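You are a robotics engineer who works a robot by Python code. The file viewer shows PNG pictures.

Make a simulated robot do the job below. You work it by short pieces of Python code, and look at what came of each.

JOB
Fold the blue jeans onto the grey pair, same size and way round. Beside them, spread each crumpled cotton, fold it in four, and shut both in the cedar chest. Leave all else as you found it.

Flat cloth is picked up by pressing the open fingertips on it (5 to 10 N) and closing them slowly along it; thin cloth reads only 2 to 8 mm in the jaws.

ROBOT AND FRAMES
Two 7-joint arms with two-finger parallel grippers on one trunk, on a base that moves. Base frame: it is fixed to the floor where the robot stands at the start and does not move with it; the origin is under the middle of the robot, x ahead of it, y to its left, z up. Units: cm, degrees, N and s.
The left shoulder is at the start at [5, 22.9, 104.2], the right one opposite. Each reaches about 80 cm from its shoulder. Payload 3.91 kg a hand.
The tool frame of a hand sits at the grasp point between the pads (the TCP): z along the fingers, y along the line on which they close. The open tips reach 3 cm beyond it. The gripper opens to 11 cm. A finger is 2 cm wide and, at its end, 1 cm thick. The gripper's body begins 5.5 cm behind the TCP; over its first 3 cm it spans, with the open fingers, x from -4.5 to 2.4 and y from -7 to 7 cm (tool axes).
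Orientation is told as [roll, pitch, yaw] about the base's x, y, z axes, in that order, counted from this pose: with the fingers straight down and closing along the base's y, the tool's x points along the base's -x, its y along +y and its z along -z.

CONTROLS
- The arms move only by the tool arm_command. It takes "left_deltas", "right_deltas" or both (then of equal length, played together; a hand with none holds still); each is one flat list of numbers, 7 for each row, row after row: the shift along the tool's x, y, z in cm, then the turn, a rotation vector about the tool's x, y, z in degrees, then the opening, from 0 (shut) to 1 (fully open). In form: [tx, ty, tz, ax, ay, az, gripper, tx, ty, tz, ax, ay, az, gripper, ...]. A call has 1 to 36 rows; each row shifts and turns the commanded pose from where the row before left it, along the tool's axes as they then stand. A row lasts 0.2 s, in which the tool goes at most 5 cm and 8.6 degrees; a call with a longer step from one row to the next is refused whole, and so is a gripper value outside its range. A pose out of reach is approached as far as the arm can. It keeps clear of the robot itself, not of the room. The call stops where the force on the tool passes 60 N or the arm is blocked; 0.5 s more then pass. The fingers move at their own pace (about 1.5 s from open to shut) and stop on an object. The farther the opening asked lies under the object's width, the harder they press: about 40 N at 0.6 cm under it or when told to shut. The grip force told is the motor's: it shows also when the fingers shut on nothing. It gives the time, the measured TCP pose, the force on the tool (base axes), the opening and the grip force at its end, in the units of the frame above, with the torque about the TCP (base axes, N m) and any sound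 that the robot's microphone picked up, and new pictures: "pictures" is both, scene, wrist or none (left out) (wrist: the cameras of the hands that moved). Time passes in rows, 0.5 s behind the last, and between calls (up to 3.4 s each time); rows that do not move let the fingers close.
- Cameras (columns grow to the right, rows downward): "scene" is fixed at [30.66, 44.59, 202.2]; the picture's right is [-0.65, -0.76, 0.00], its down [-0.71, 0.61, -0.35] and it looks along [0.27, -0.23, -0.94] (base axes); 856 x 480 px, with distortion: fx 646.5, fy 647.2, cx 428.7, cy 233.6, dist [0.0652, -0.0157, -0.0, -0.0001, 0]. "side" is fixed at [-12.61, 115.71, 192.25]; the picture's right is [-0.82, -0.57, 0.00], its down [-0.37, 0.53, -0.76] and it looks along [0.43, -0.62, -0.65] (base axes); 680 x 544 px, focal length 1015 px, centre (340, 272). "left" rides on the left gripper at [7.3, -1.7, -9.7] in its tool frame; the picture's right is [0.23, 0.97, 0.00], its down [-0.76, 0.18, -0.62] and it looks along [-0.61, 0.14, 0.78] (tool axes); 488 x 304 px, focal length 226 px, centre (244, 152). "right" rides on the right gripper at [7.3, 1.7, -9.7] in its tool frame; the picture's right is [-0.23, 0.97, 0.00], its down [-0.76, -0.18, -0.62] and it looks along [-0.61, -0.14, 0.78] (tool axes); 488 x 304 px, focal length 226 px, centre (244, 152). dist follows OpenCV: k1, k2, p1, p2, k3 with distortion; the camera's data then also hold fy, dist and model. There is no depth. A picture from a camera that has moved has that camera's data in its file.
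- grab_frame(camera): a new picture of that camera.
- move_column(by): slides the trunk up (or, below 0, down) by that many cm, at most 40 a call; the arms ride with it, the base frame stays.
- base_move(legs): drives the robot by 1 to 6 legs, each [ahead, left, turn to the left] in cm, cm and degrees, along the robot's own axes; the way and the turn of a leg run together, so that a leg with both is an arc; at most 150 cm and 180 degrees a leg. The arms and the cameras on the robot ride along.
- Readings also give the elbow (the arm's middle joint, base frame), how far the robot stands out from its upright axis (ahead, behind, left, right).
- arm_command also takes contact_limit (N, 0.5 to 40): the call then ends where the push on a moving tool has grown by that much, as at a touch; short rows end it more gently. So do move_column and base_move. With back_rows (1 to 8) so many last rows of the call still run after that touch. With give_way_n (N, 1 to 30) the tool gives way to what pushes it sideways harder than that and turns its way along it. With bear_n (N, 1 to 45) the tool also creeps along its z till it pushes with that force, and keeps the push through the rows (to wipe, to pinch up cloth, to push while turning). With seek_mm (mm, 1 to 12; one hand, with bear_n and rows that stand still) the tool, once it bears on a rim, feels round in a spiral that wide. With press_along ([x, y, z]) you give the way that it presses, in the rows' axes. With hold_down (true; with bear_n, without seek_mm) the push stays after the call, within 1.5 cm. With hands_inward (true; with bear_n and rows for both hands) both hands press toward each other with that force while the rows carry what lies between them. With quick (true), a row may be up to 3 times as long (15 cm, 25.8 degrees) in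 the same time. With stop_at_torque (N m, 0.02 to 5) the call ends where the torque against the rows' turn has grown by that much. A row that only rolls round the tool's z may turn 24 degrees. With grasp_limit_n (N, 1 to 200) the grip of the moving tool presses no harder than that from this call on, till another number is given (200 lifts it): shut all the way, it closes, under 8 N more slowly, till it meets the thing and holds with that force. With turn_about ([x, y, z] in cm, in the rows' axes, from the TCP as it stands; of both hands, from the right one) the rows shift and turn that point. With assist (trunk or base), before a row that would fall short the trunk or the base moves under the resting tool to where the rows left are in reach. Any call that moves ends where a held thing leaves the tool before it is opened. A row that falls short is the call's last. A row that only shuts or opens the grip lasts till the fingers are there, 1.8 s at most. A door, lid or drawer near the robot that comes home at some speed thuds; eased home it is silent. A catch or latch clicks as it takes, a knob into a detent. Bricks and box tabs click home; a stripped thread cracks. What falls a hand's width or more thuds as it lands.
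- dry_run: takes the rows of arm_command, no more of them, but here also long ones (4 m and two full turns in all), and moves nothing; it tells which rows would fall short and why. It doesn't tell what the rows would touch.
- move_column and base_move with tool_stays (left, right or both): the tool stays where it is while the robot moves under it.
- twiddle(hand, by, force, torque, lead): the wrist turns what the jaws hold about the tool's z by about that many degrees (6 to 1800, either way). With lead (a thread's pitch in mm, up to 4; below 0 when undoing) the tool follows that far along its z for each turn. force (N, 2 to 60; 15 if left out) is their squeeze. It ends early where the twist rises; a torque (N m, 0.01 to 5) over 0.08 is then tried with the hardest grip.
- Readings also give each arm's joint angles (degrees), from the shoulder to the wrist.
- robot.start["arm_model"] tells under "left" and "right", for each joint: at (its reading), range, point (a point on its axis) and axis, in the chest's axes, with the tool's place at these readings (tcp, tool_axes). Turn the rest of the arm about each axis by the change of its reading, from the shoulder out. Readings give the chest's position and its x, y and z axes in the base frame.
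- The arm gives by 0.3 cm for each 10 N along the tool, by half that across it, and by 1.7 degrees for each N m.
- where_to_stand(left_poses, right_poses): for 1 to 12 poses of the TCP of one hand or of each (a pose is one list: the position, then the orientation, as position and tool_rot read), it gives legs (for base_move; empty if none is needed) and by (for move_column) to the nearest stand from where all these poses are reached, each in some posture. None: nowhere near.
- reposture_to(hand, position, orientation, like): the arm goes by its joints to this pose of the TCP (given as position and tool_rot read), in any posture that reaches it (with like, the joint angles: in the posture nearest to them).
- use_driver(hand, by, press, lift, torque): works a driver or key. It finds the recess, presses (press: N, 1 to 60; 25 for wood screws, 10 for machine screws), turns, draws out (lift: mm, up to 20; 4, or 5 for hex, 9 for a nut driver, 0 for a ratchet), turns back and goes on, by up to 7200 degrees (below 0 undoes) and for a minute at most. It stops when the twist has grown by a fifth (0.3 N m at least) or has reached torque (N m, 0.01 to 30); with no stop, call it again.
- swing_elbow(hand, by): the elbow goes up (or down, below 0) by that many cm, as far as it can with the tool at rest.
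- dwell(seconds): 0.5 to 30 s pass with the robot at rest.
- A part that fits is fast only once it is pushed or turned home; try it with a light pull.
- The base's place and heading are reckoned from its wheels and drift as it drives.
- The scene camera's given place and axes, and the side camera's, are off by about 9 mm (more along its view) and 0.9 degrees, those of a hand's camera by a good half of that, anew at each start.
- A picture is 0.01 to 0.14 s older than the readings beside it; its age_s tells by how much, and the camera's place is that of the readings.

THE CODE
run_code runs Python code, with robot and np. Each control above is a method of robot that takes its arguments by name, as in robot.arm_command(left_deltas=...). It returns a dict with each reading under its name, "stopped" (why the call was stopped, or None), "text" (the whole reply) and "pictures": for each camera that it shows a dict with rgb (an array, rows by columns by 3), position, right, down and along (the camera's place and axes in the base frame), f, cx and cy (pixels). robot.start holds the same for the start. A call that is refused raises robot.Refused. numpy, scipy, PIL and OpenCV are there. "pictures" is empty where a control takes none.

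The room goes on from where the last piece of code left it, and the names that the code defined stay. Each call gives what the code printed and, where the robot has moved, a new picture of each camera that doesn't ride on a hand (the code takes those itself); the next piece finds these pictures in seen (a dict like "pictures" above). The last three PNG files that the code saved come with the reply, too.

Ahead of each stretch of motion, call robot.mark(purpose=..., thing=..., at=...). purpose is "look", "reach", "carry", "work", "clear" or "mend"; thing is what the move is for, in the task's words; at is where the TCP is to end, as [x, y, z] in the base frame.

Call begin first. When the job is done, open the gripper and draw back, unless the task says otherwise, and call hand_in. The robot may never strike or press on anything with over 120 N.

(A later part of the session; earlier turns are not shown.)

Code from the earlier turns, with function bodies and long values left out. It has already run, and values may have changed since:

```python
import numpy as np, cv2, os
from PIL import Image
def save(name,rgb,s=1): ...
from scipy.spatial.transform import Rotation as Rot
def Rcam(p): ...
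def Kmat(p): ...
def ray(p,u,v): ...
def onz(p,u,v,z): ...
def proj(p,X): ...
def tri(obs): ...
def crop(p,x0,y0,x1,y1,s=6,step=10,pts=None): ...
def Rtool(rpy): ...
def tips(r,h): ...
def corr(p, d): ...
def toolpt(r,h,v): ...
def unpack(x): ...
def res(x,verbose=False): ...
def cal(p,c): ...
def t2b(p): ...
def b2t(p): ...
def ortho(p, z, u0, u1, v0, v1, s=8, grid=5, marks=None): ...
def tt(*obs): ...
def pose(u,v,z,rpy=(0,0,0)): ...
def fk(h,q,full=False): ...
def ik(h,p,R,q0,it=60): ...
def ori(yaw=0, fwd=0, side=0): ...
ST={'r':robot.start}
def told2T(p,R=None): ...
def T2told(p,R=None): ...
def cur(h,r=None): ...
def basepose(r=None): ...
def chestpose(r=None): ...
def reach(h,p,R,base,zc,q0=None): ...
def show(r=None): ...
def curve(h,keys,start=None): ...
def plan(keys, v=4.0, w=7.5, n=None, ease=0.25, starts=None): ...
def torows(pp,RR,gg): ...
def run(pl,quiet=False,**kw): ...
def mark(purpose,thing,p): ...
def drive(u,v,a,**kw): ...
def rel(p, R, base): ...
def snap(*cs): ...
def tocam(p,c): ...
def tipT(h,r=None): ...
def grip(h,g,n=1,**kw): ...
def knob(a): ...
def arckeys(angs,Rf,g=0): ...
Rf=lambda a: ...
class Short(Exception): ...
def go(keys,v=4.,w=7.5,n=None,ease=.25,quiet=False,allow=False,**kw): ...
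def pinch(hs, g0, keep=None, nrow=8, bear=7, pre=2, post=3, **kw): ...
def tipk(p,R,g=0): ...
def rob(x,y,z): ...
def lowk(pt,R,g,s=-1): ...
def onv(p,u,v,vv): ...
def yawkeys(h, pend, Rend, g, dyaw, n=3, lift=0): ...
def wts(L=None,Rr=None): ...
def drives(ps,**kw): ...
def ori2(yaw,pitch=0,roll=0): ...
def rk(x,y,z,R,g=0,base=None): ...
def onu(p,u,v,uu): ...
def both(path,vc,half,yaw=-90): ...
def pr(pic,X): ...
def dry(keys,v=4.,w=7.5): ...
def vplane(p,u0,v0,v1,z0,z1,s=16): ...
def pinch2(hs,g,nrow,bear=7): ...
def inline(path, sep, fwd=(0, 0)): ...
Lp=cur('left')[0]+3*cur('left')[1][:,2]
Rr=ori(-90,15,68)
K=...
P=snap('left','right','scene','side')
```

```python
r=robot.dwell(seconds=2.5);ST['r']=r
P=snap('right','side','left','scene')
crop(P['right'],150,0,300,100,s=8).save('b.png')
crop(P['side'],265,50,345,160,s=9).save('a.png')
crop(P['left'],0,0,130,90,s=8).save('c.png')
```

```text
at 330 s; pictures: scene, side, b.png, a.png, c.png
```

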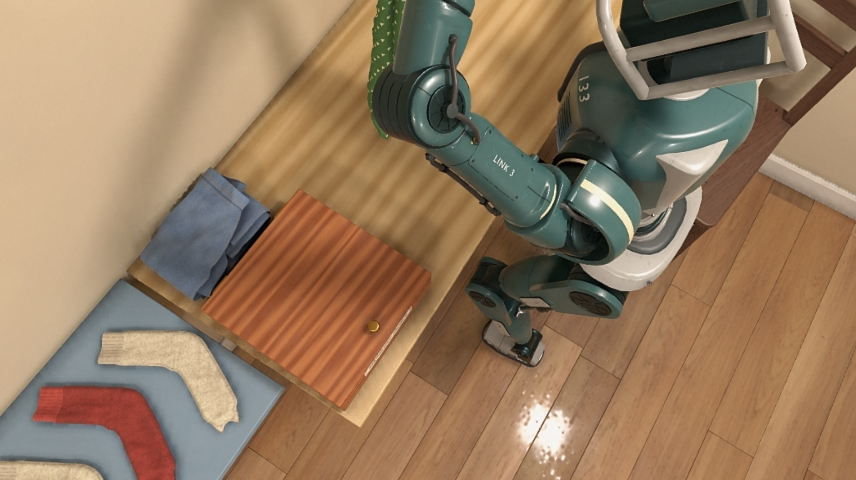

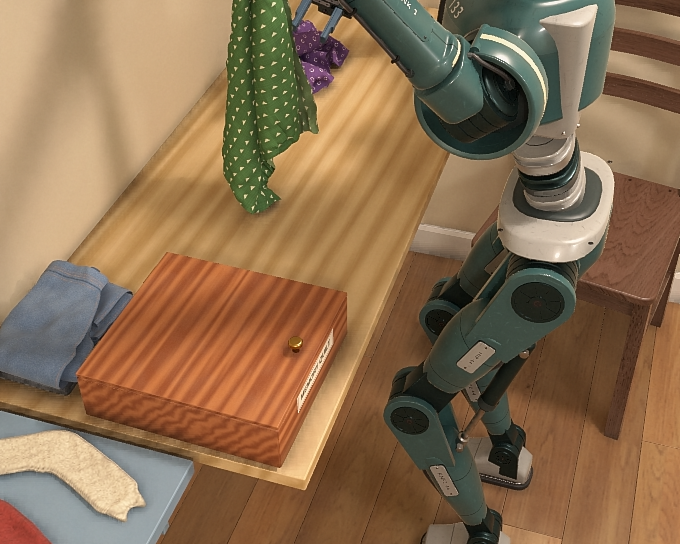

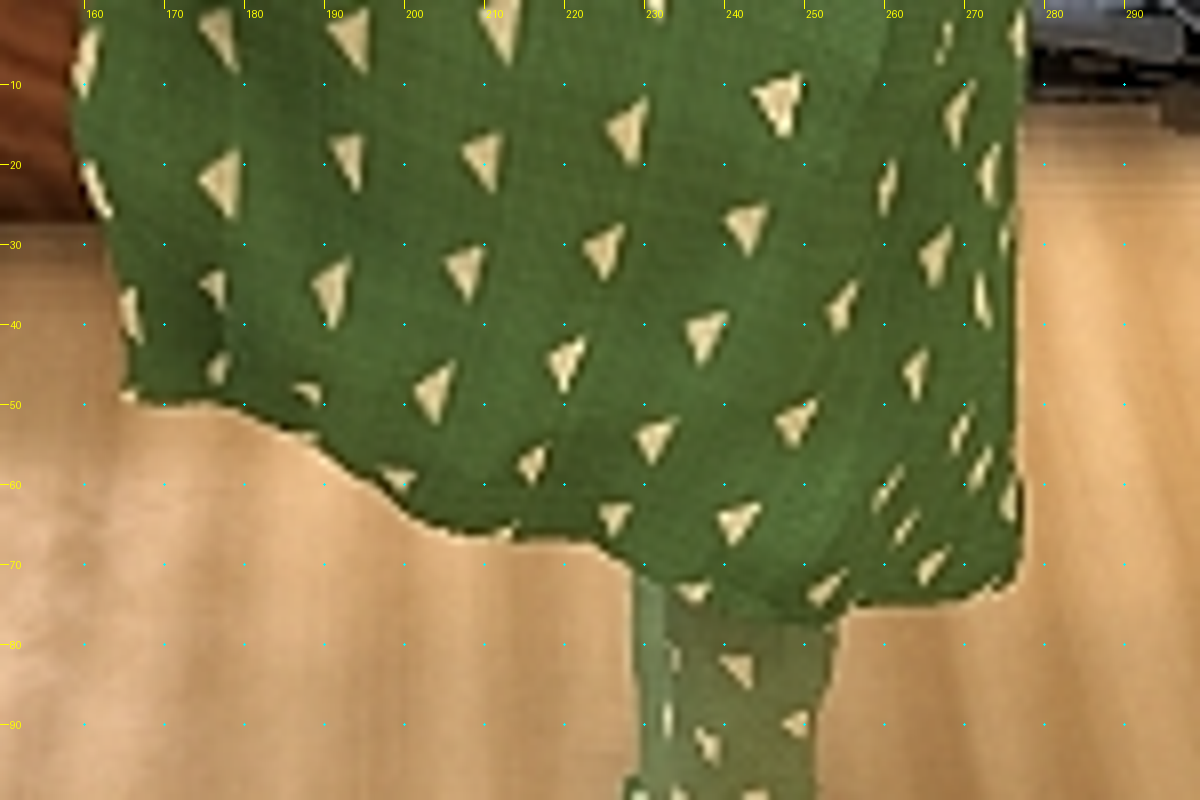

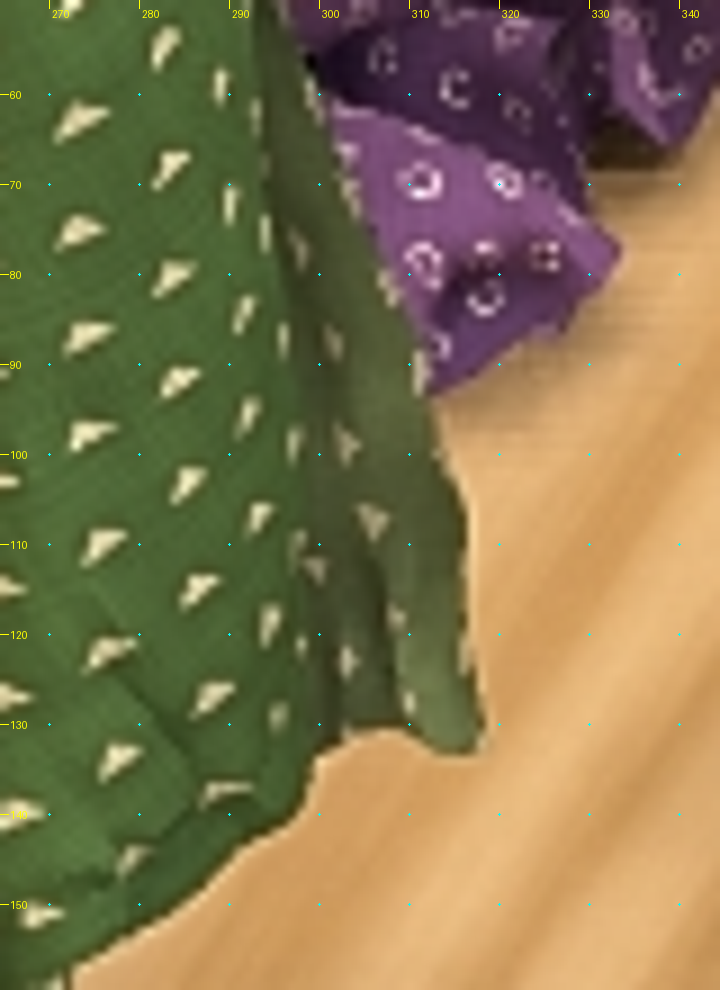

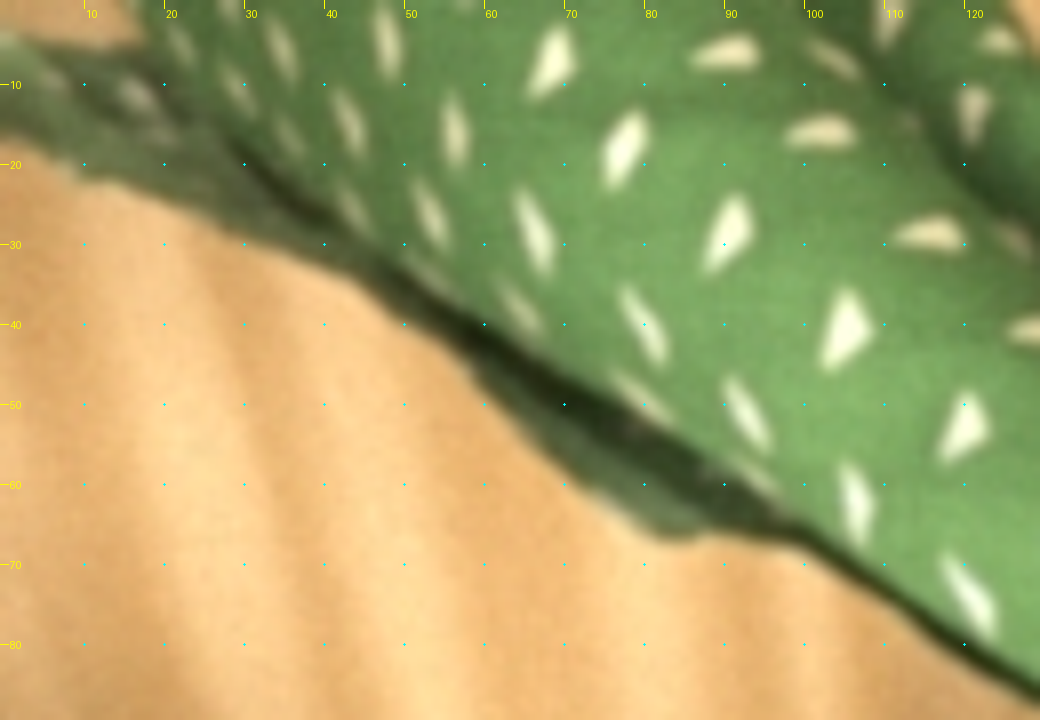

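```python
Rr_,S=P['right'],P['side']
for n,a,b in(('corner',(165,49.5),(317,133)),('e1',(166,38.5),(316,122)),('e2',(161.5,23),(316,111)),('e3',(160,7),(313.5,100)),('c2 1',(176.7,45.5),(310,127.5)),('c2 2',(176.5,35.5),(308.5,118)),('c2 3',(177,22.5),(306,107.5)),('c3 1',(188,48),(303,123)),('c3 2',(191,36),(299.5,112.5))):
    X,e=tt((Rr_,*a),(S,*b));print(n,X,e,np.linalg.norm(X-cur('left')[0]-3*cur('left')[1][:,2]).round(1))
```

```text
corner [ 18.1 -60.   93.8] [0.31, 0.31] 47.7
e1 [ 18.6 -60.5  95.7] [0.14, 0.14] 45.8
e2 [ 18.6 -60.6  97.9] [0.14, 0.14] 43.7
e3 [ 19.  -60.9  99.8] [0.19, 0.19] 41.8
c2 1 [ 19.6 -60.2  94.5] [0.12, 0.12] 46.8
c2 2 [ 20.  -60.6  96.2] [0.12, 0.12] 45.1
c2 3 [ 20.5 -60.9  98.1] [0.15, 0.15] 43.2
c3 1 [ 21.2 -61.   94.7] [0.12, 0.12] 46.4
c3 2 [ 21.9 -61.2  96.5] [0.12, 0.12] 44.6
at 330 s; pictures: none, as the robot has not moved
```

```python
def oaz(az,lean,yaw=-180): return Rot.from_euler('z',az,degrees=True).as_matrix()@ori(yaw,lean)
mark('mend','green cotton',(23,-66,99))
K={'left':[tipk([33,-57.5,141.2],ori(-90,50)),tipk([38.5,-58.8,141.5],ori(-90,55)),tipk([40,-59,141.5],ori(-90,56))],
   'right':[tipk([26,-79,101],oaz(60,68),.45),tipk([24.5,-74,99.8],oaz(35,68),.45),tipk([24,-66.5,98.5],oaz(14,68),.45)]}
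dry(K)
go(K,v=2.0,w=6,ease=.4)
r=robot.dwell(seconds=2);ST['r']=r
P=snap('right','side','left','scene')
save('b.png',P['right']['rgb'],3)
crop(P['side'],130,0,400,240,s=4,step=20).save('a.png')
```

```text
15 every row is in reach
t 335.6 stopped: None base [-18.6 -60.2   0.3] chest z 119.33
  left [ 37.47 -58.94 143.19] z [ 0.83  0.   -0.56] y [0.56 0.01 0.83] F [ 0.1  0.2 -0.3] open 0.18 grip 39.9 q [134.5, 7.7, -90.0, 63.7, 80.8, -83.8, -33.4] elb [  8. -35. 141.]
  right [ 21.2  -67.18  99.71] z [ 0.9   0.23 -0.37] y [ 0.25 -0.97 -0.  ] F [ 0.5 -0.  -0.1] open 4.82 grip 0.0 q [80.8, 34.8, -114.8, 140.3, -5.6, -91.2, -75.9] elb [ 13. -99. 114.]
  left joints allow a turn about the tool's z of [130.0, -210.0]
  right joints allow a turn about the tool's z of [290.0, -140.0]
  stops so far 1
at 338 s; pictures: scene, side, b.png, a.png
```

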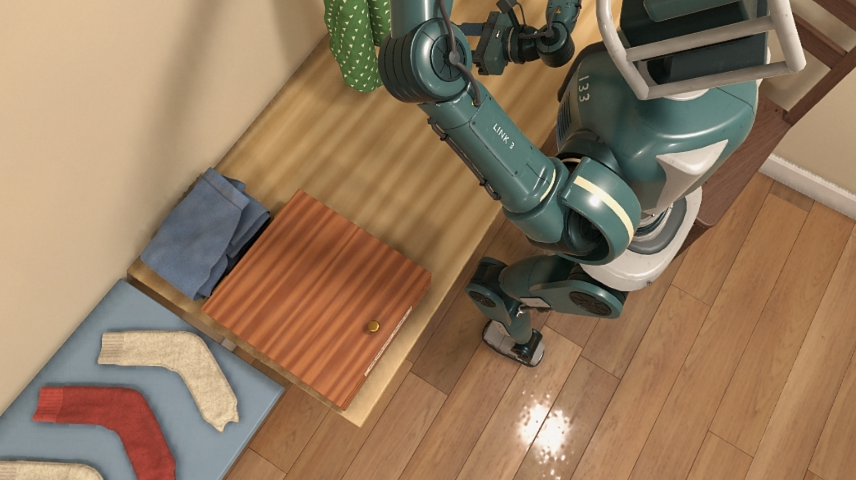

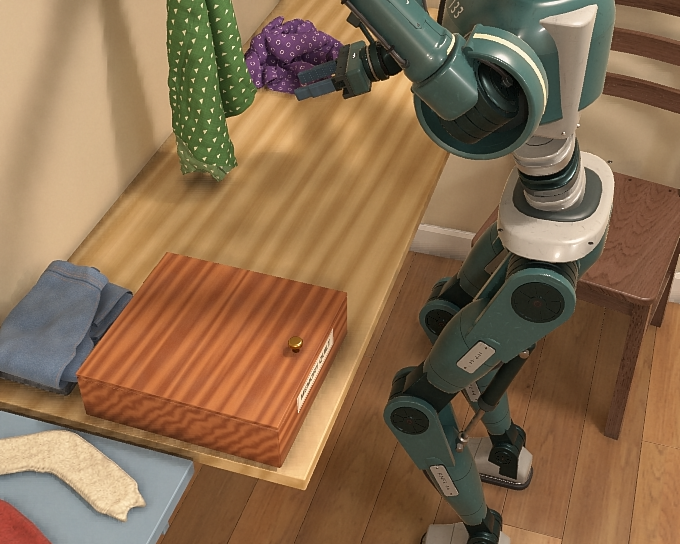

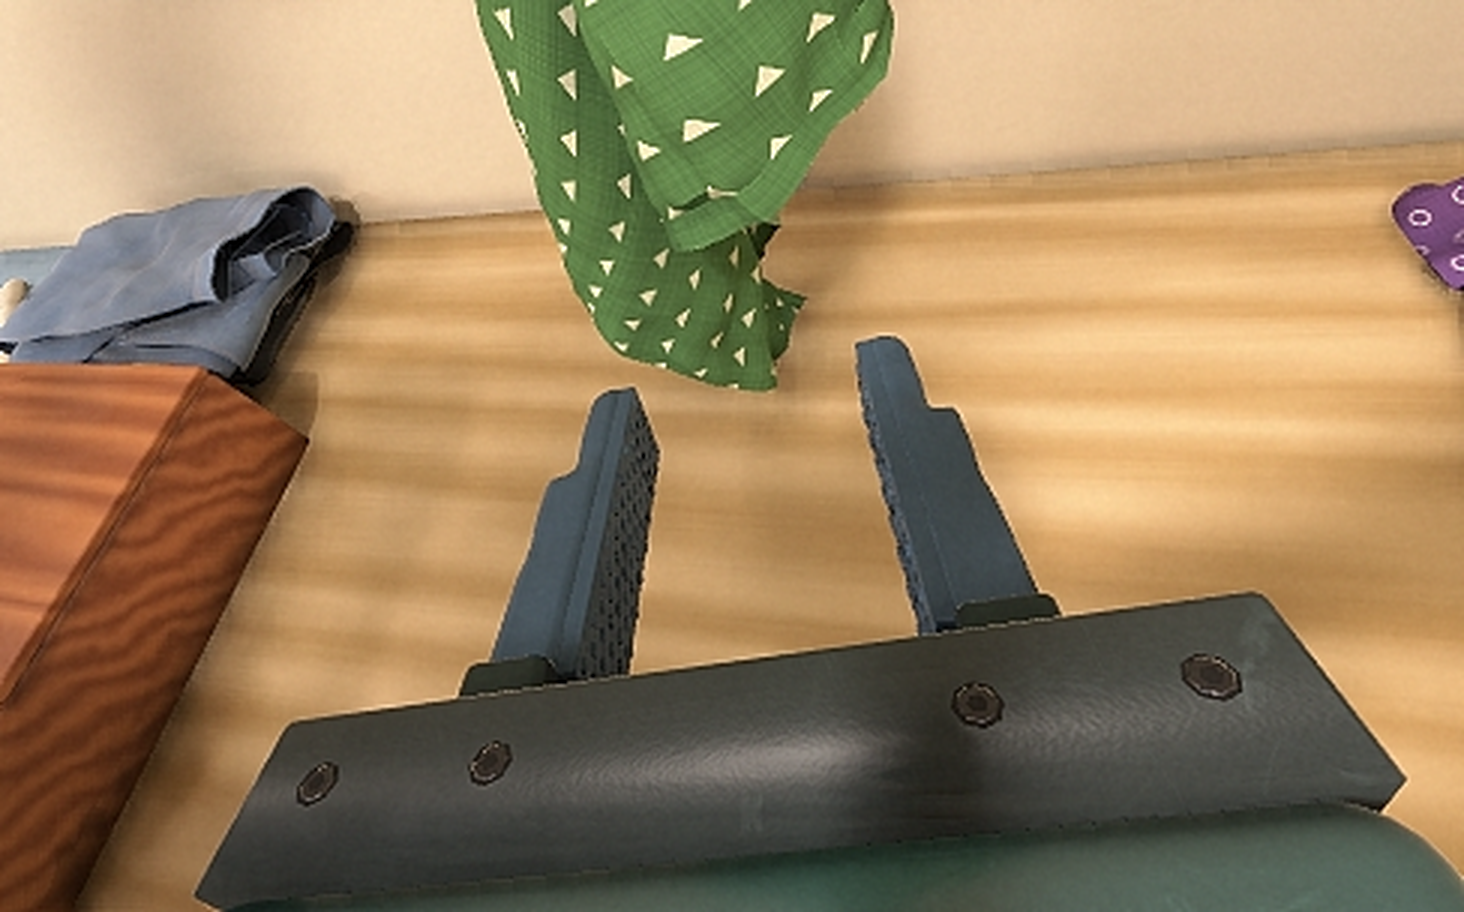

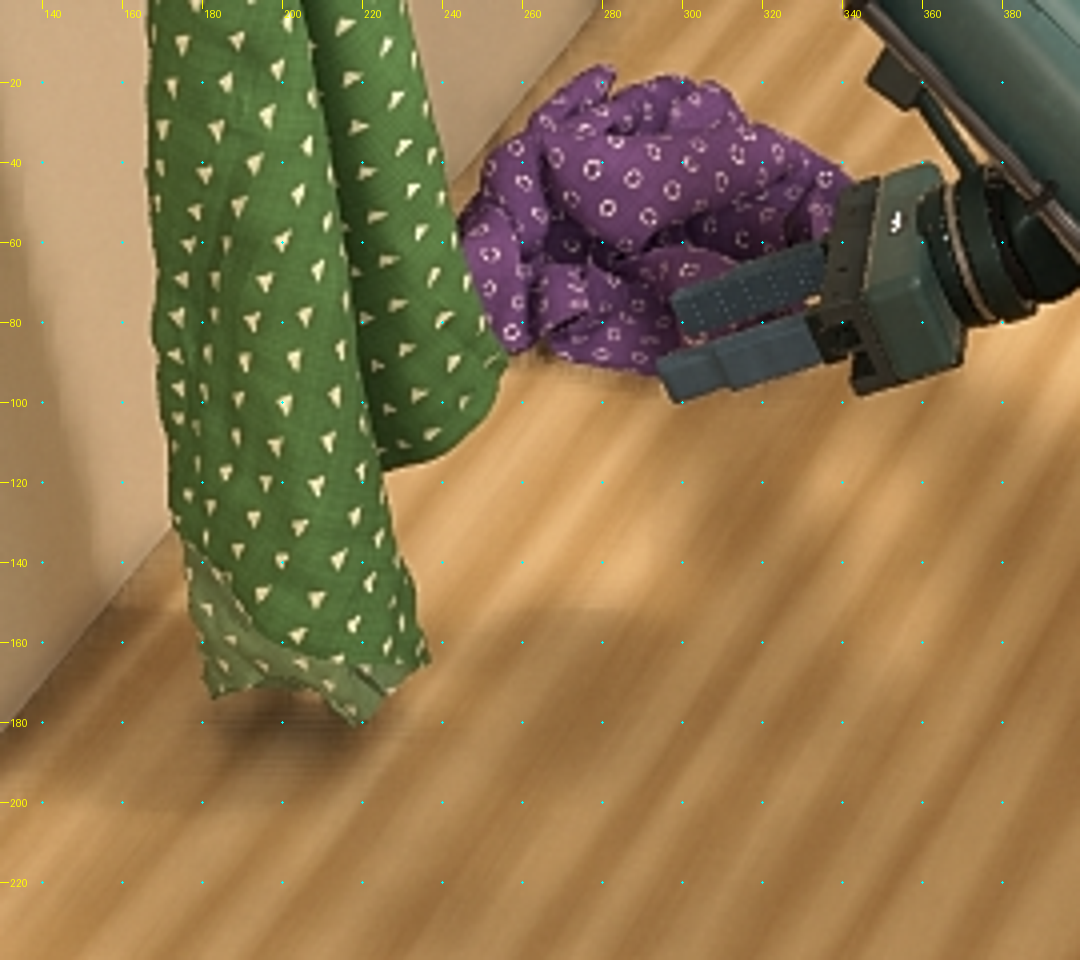

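```python
P0=P
r=robot.dwell(seconds=2);ST['r']=r
P=snap('right','side','left','scene')
crop(P['right'],150,0,320,140,s=7).save('b.png')
crop(P['side'],150,0,290,200,s=5,step=10).save('a.png')
a=crop(P['scene'],300,0,420,110,s=6);b=Image.fromarray(P['left']['rgb']).resize((1059,660))
Image.fromarray(np.hstack([np.array(a),np.array(b)])).save('c.png')
```

```text
at 340 s; pictures: scene, side, b.png, a.png, c.png
```

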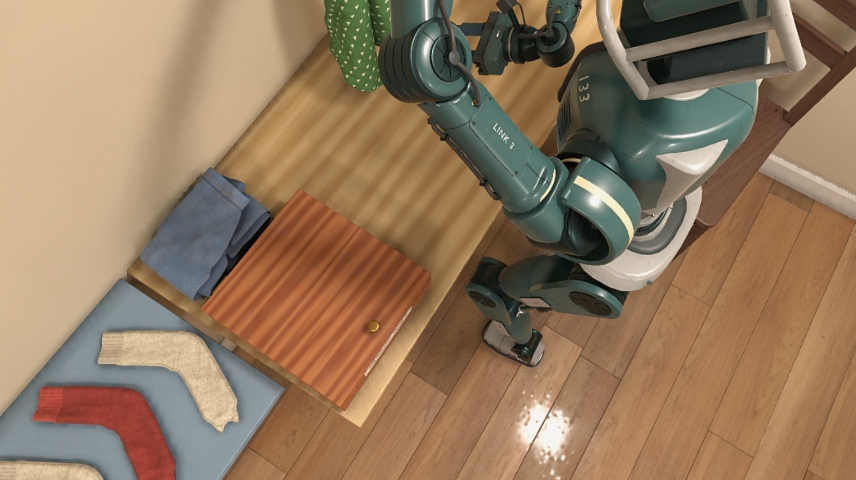

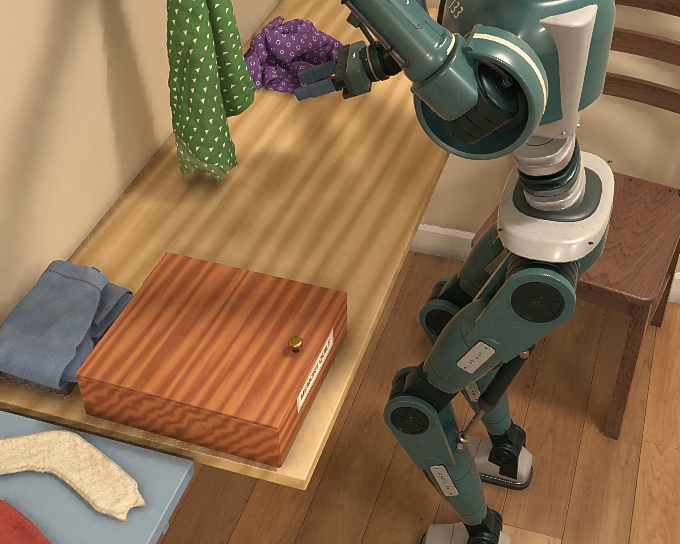

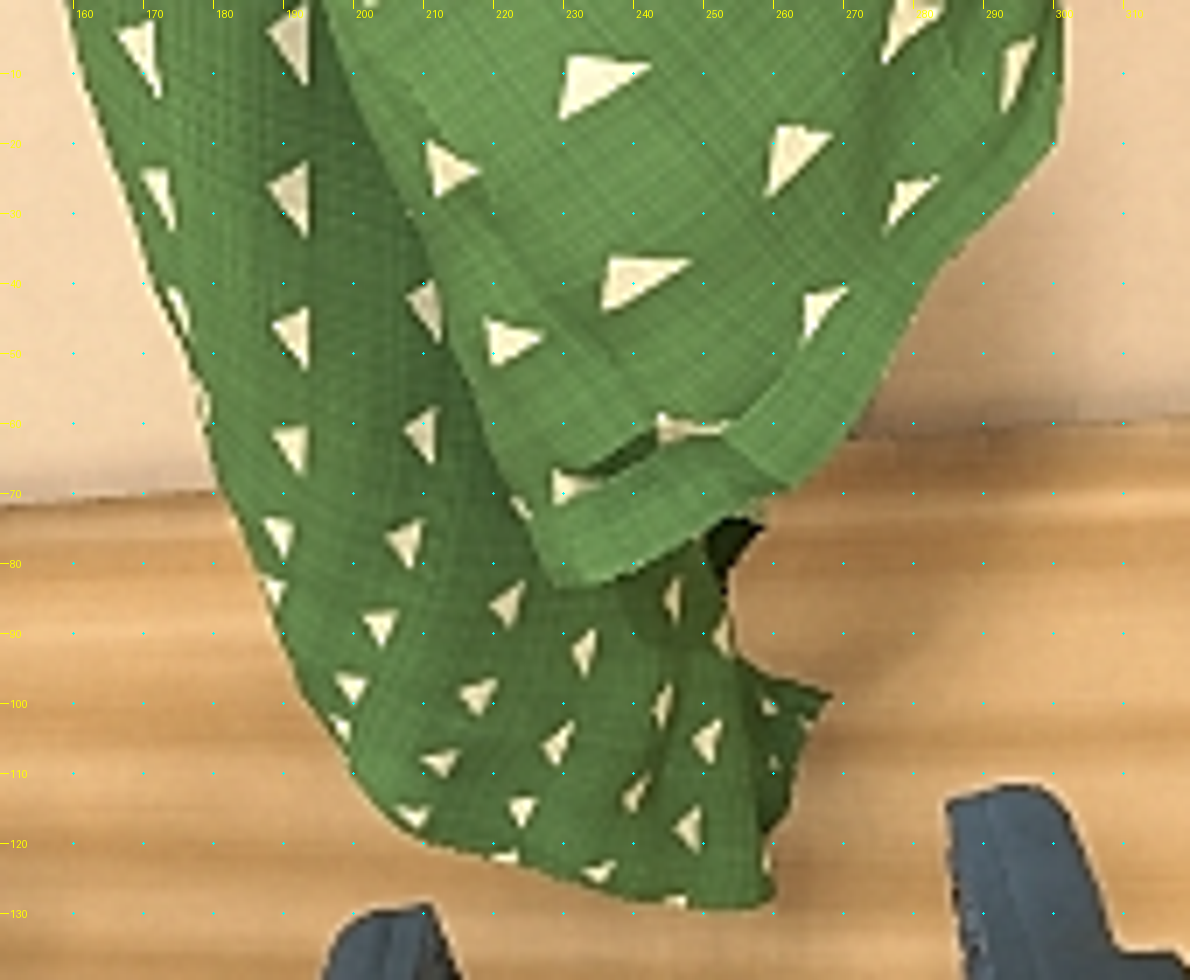

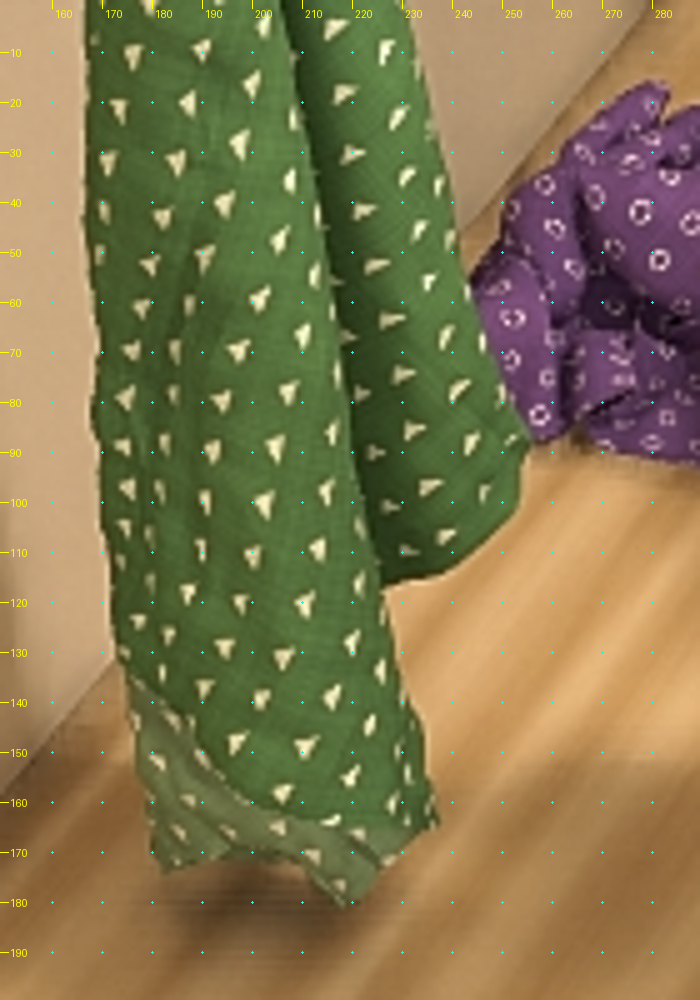

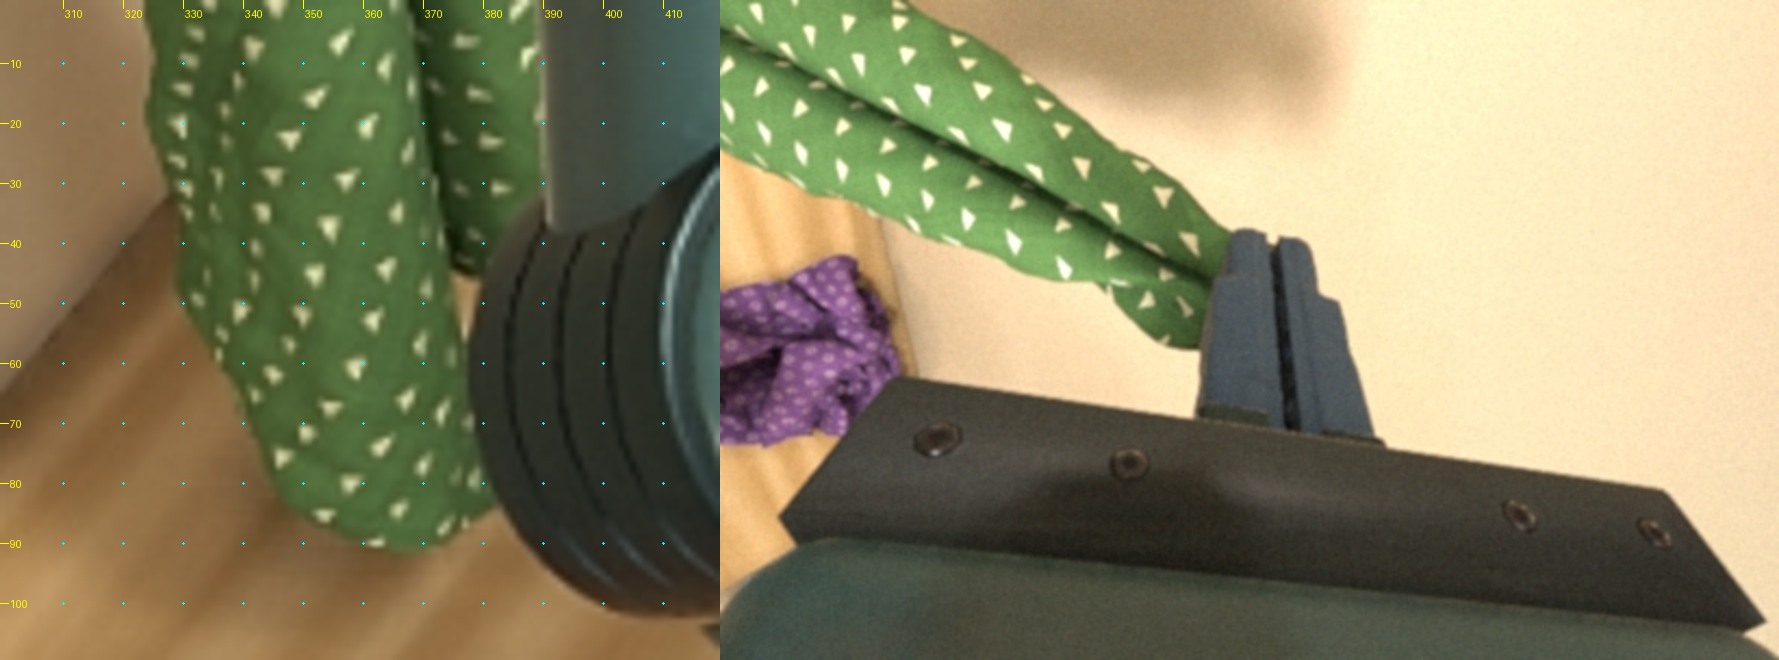

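```python
Rr_,S=P['right'],P['side'];Lp=cur('left')[0]+3*cur('left')[1][:,2]
def epi(pa,a,pb,zs=(78,82,86,90,94,98,102)):
    return [(z,b2t(onz(pa,*a,z)).round(1).tolist(),pr(pb,b2t(onz(pa,*a,z))).round().tolist()) for z in zs]
for a in((230,83),(246,60.5),(263,69),(300,20),(268,99),(259,129),(208,118)):
    print(a)
    for x in epi(Rr_,a,S): print('   ',x)
```

```text
(230, 83)
    (78, [49.1, -54.4, 78.0], [156.0, 192.0])
    (82, [45.1, -56.4, 82.0], [178.0, 173.0])
    (86, [41.0, -58.3, 86.0], [199.0, 153.0])
    (90, [37.0, -60.3, 90.0], [222.0, 133.0])
    (94, [33.0, -62.2, 94.0], [245.0, 112.0])
    (98, [28.9, -64.1, 98.0], [268.0, 91.0])
    (102, [24.9, -66.1, 102.0], [292.0, 69.0])
(246, 60.5)
    (78, [55.6, -56.9, 78.0], [131.0, 179.0])
    (82, [50.7, -58.5, 82.0], [155.0, 162.0])
    (86, [45.9, -60.2, 86.0], [179.0, 143.0])
    (90, [41.1, -61.8, 90.0], [205.0, 125.0])
    (94, [36.3, -63.4, 94.0], [230.0, 106.0])
    (98, [31.5, -65.1, 98.0], [257.0, 86.0])
    (102, [26.7, -66.7, 102.0], [284.0, 66.0])
(263, 69)
    (78, [52.6, -61.0, 78.0], [154.0, 170.0])
    (82, [48.2, -62.1, 82.0], [175.0, 153.0])
    (86, [43.7, -63.3, 86.0], [197.0, 137.0])
    (90, [39.3, -64.4, 90.0], [219.0, 119.0])
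    (94, [34.8, -65.6, 94.0], [242.0, 101.0])
    (98, [30.3, -66.7, 98.0], [266.0, 83.0])
    (102, [25.9, -67.9, 102.0], [291.0, 64.0])
(300, 20)
    (78, [67.8, -67.8, 78.0], [101.0, 139.0])
    (82, [61.5, -68.1, 82.0], [127.0, 126.0])
    (86, [55.2, -68.4, 86.0], [154.0, 113.0])
    (90, [48.9, -68.7, 90.0], [182.0, 100.0])
    (94, [42.6, -69.1, 94.0], [211.0, 85.0])
    (98, [36.3, -69.4, 98.0], [241.0, 71.0])
    (102, [30.0, -69.7, 102.0], [273.0, 55.0])
(268, 99)
    (78, [44.5, -63.0, 78.0], [197.0, 171.0])
    (82, [41.1, -63.9, 82.0], [213.0, 155.0])
    (86, [37.6, -64.8, 86.0], [230.0, 138.0])
    (90, [34.1, -65.7, 90.0], [248.0, 120.0])
    (94, [30.6, -66.6, 94.0], [266.0, 102.0])
    (98, [27.1, -67.5, 98.0], [284.0, 83.0])
    (102, [23.7, -68.4, 102.0], [303.0, 64.0])
(259, 129)
    (78, [37.7, -62.1, 78.0], [227.0, 180.0])
    (82, [35.0, -63.1, 82.0], [241.0, 162.0])
    (86, [32.4, -64.1, 86.0], [254.0, 144.0])
    (90, [29.7, -65.2, 90.0], [268.0, 125.0])
    (94, [27.1, -66.2, 94.0], [283.0, 106.0])
    (98, [24.4, -67.2, 98.0], [298.0, 87.0])
    (102, [21.8, -68.2, 102.0], [313.0, 66.0])
(208, 118)
    (78, [40.1, -51.7, 78.0], [194.0, 209.0])
    (82, [37.2, -54.0, 82.0], [211.0, 188.0])
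    (86, [34.2, -56.2, 86.0], [229.0, 166.0])
    (90, [31.3, -58.5, 90.0], [247.0, 143.0])
    (94, [28.3, -60.8, 94.0], [266.0, 120.0])
    (98, [25.4, -63.0, 98.0], [285.0, 97.0])
    (102, [22.4, -65.3, 102.0], [304.0, 74.0])
at 340 s; pictures: none, as the robot has not moved
```

```python
mark('mend','green cotton',(35.5,-81,102))
K={'right':[tipk([25,-73,99.5],oaz(38,68),.45),tipk([29.5,-78,100.3],oaz(68,69),.47),tipk([35.5,-78,100.5],oaz(98,70),.5)]}
dry(K)
go(K,v=3,w=7,ease=.25)
P1=snap('right','side')
crop(P1['right'],130,0,360,150,s=6,step=10).save('b.png')
crop(P1['side'],150,0,290,200,s=5,step=10).save('a.png')
```

```text
15 every row is in reach
t 343.9 stopped: None base [-18.6 -60.2   0.3] chest z 119.15
  left [ 37.47 -59.03 143.18] z [ 0.83  0.01 -0.56] y [0.56 0.   0.83] F [-0.1  0.  -0.4] open 0.18 grip 40.0 q [134.6, 7.6, -90.1, 63.6, 80.5, -83.7, -33.6] elb [  8. -35. 141.]
  right [ 35.87 -80.83 101.54] z [-0.13  0.93 -0.34] y [ 0.99  0.14 -0.  ] F [0.4 0.1 0.2] open 5.42 grip 0.0 q [87.2, 44.5, -108.7, 59.3, -8.0, 78.1, -105.9] elb [  10. -103.  117.]
  right joints allow a turn about the tool's z of [290.0, -70.0]
  stops so far 1
at 344 s; pictures: scene, side, b.png, a.png
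```

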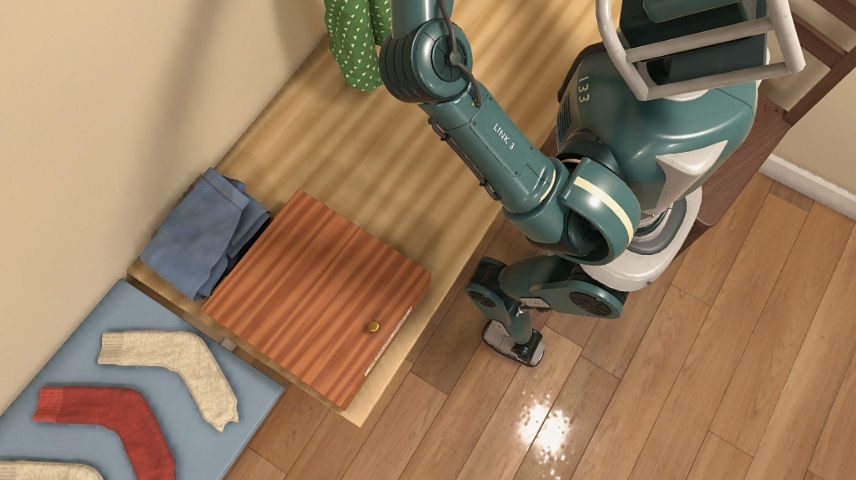

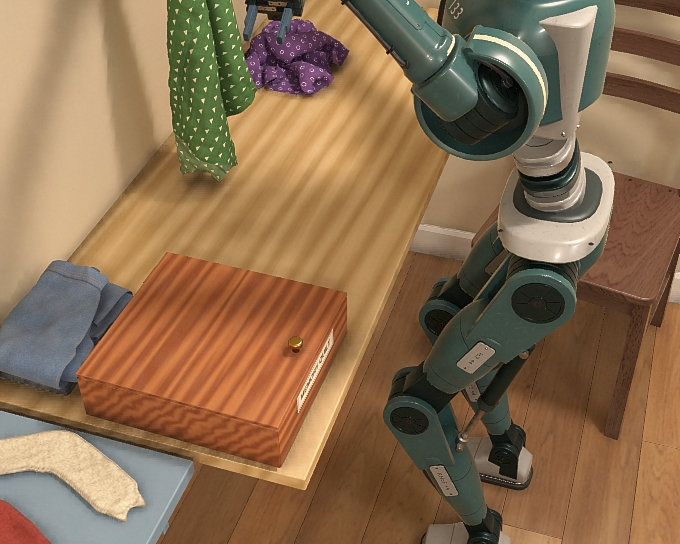

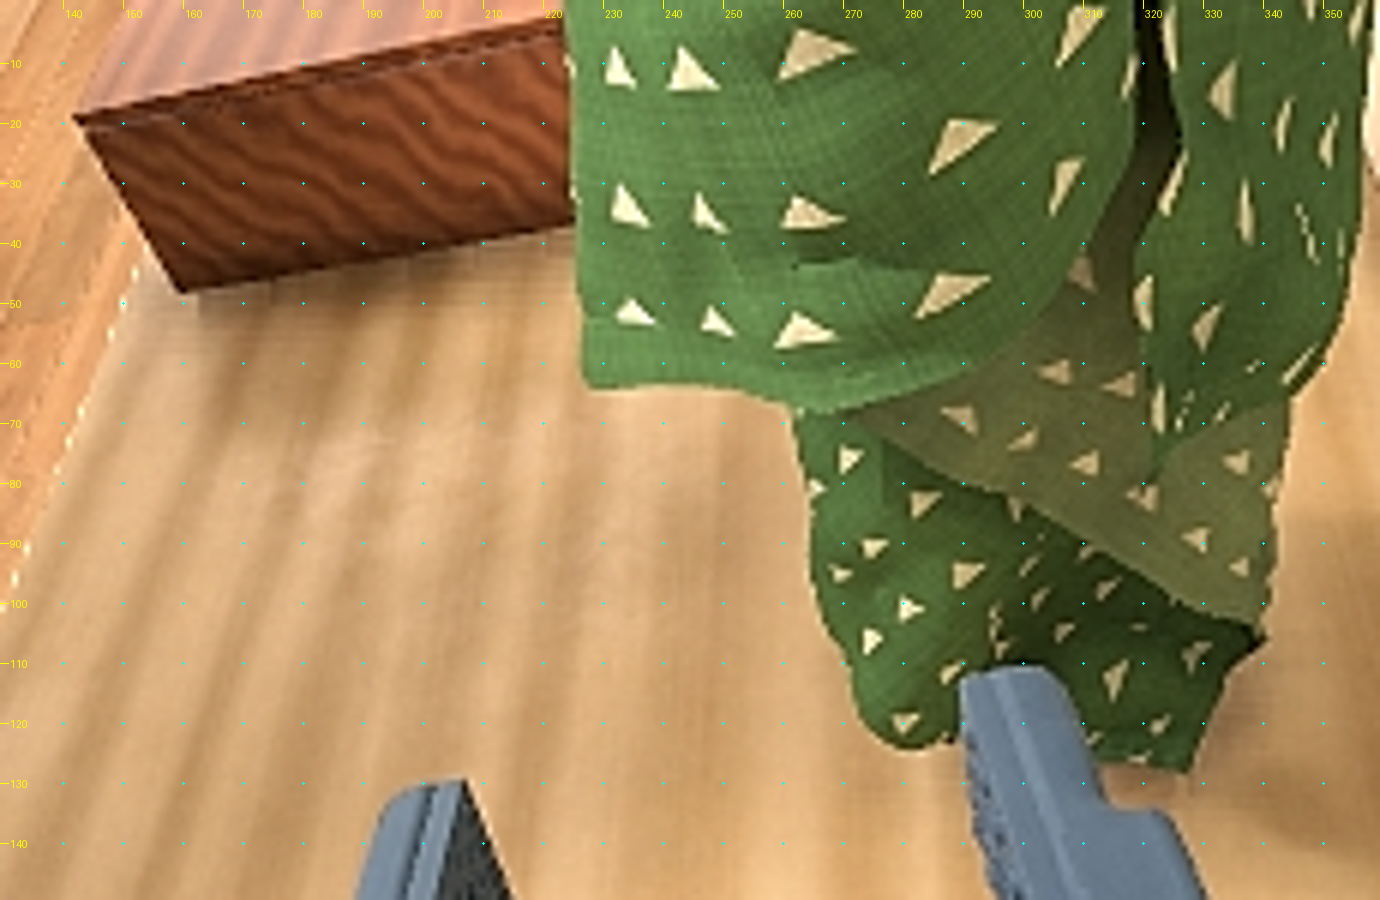

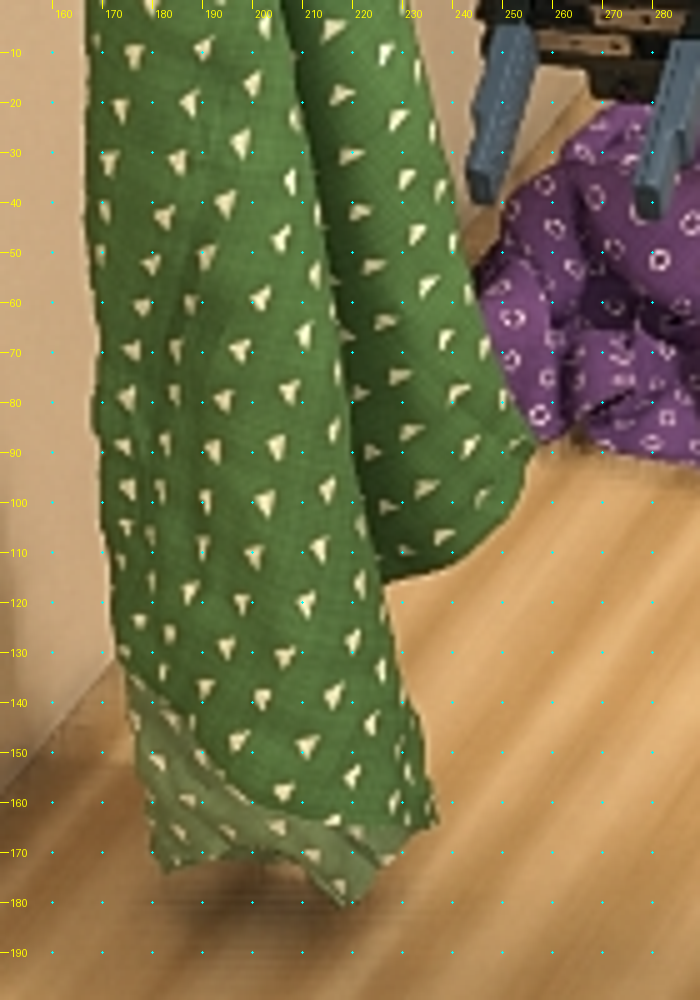

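```python
from scipy.optimize import brentq
Rr_=P1['right']
def onsph(pic,a,d):
    f=lambda z:np.linalg.norm(b2t(onz(pic,*a,z))-Lp)-d
    z=brentq(f,85,106);return b2t(onz(pic,*a,z)).round(1)
for n,a,d in(('corner',(322,80),47.7),('e1',(322.5,67.5),45.8),('e2',(320,49.5),43.7),('e3',(325,30),41.8),('c21',(326.5,69),46.8),('c22',(330.5,53.5),45.1),('c23',(337,35),43.2),('c31',(333,68),46.4)):
    try: print(n,onsph(Rr_,a,d))
    except Exception as e: print(n,e)
for n,a,b in(('lobe a',(231,69),(235,52)),('lobe b',(247,60.5),(249,53)),('b',(247,60.5),(235,52)),('c',(267,43),(235,52)),('c',(267,43),(249,53)),('d',(279,27),(249,53)),('d',(279,27),(263,55)),('e',(295,10),(263,55)),('e',(295,10),(288,48))):
    print(n,tt((P['right'],*a),(Rr_,*b)))
crop(P1['right'],290,0,370,110,s=10,step=10).save('b.png')
```

```text
corner [ 41.6 -68.   94.7]
e1 [ 41.5 -68.4  96.7]
e2 [ 41.1 -68.6  98.9]
e3 [ 41.3 -69.1 101. ]
c21 [ 42.1 -67.3  95.5]
c22 [ 42.4 -67.2  97.2]
c23 [ 42.7 -67.4  99.2]
c31 [ 42.6 -68.   96. ]
lobe a (array([ 32.2, -63.2,  96.4]), [0.11, 0.11])
lobe b (array([ 33.9, -64.3,  96.3]), [0.27, 0.27])
b (array([ 32.5, -64.8,  97.2]), [0.11, 0.11])
c (array([ 33. , -66.7,  98.5]), [0.15, 0.15])
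c (array([ 34.3, -66.4,  97.8]), [0.29, 0.29])
d (array([ 34.6, -67.6,  98.8]), [0.14, 0.14])
d (array([ 35.8, -67.4,  98.1]), [0.22, 0.22])
e (array([ 36. , -68.9,  99.3]), [0.15, 0.15])
e (array([ 38.1, -68.5,  98.6]), [0.72, 0.72])
at 344 s; pictures: b.png
```

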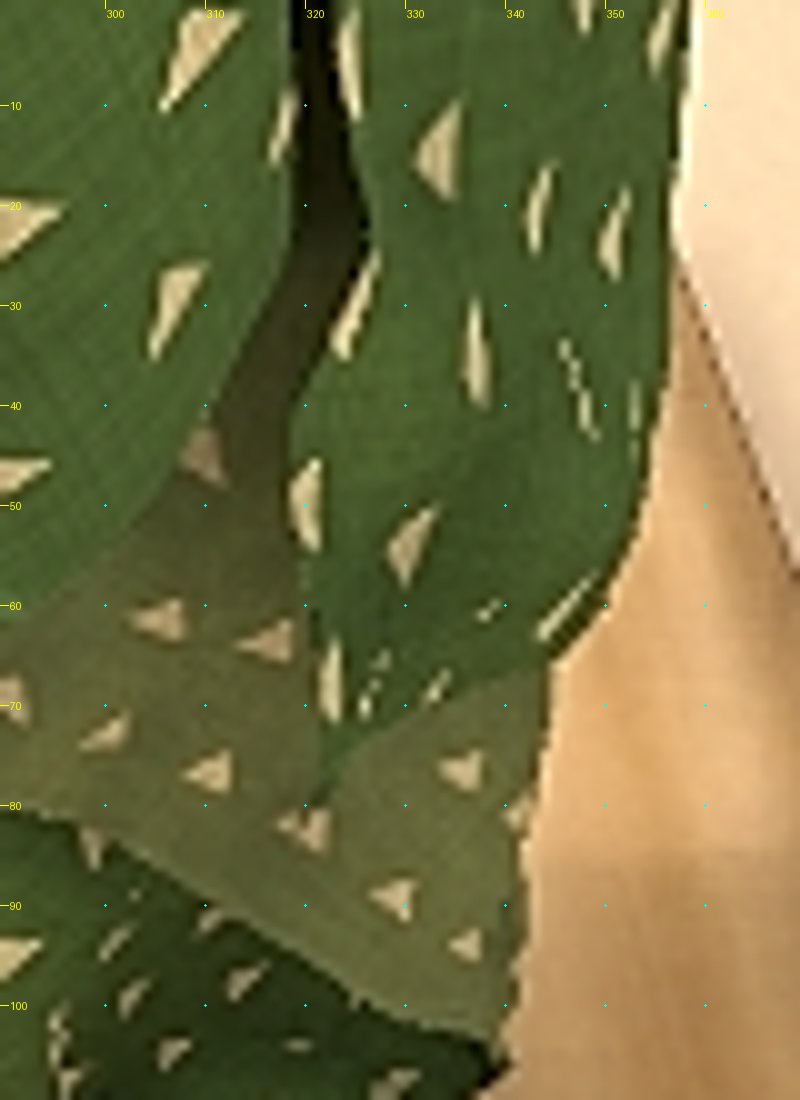

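```python
mark('mend','green cotton',(41.6,-68.5,95.8))
Rg=oaz(70,83)
tgt=np.array([42.6,-65.7,95.5])
K={'right':[tipk([38.5,-75.5,97.3],oaz(82,78),.4),tipk(tgt-6*Rg[:,2],Rg,.36)]}
go(K,v=2,w=6,ease=.3)
P2=snap('right','side')
crop(P2['right'],150,0,380,170,s=6,step=10,pts=pr(P2['right'],[[41.6,-68,94.7],[41.5,-68.4,96.7],[41.1,-68.6,98.9],tgt])).save('b.png')
```

```text
t 345.8 stopped: None base [-18.6 -60.2   0.3] chest z 119.16
  left [ 37.52 -58.99 143.14] z [ 0.83  0.01 -0.56] y [0.56 0.   0.83] F [-0.1  0.  -0.1] open 0.18 grip 39.8 q [134.5, 7.6, -90.1, 63.6, 80.5, -83.7, -33.6] elb [  8. -35. 141.]
  right [ 39.58 -74.09  96.47] z [ 0.34  0.93 -0.12] y [ 0.94 -0.34 -0.  ] F [0.8 0.1 0.1] open 4.06 grip 0.2 q [71.2, 45.4, -98.2, 72.9, 10.9, 41.7, -119.0] elb [   9. -103.  111.]
  right joints allow a turn about the tool's z of [310.0, -90.0]
  stops so far 1
at 346 s; pictures: scene, side, b.png
```

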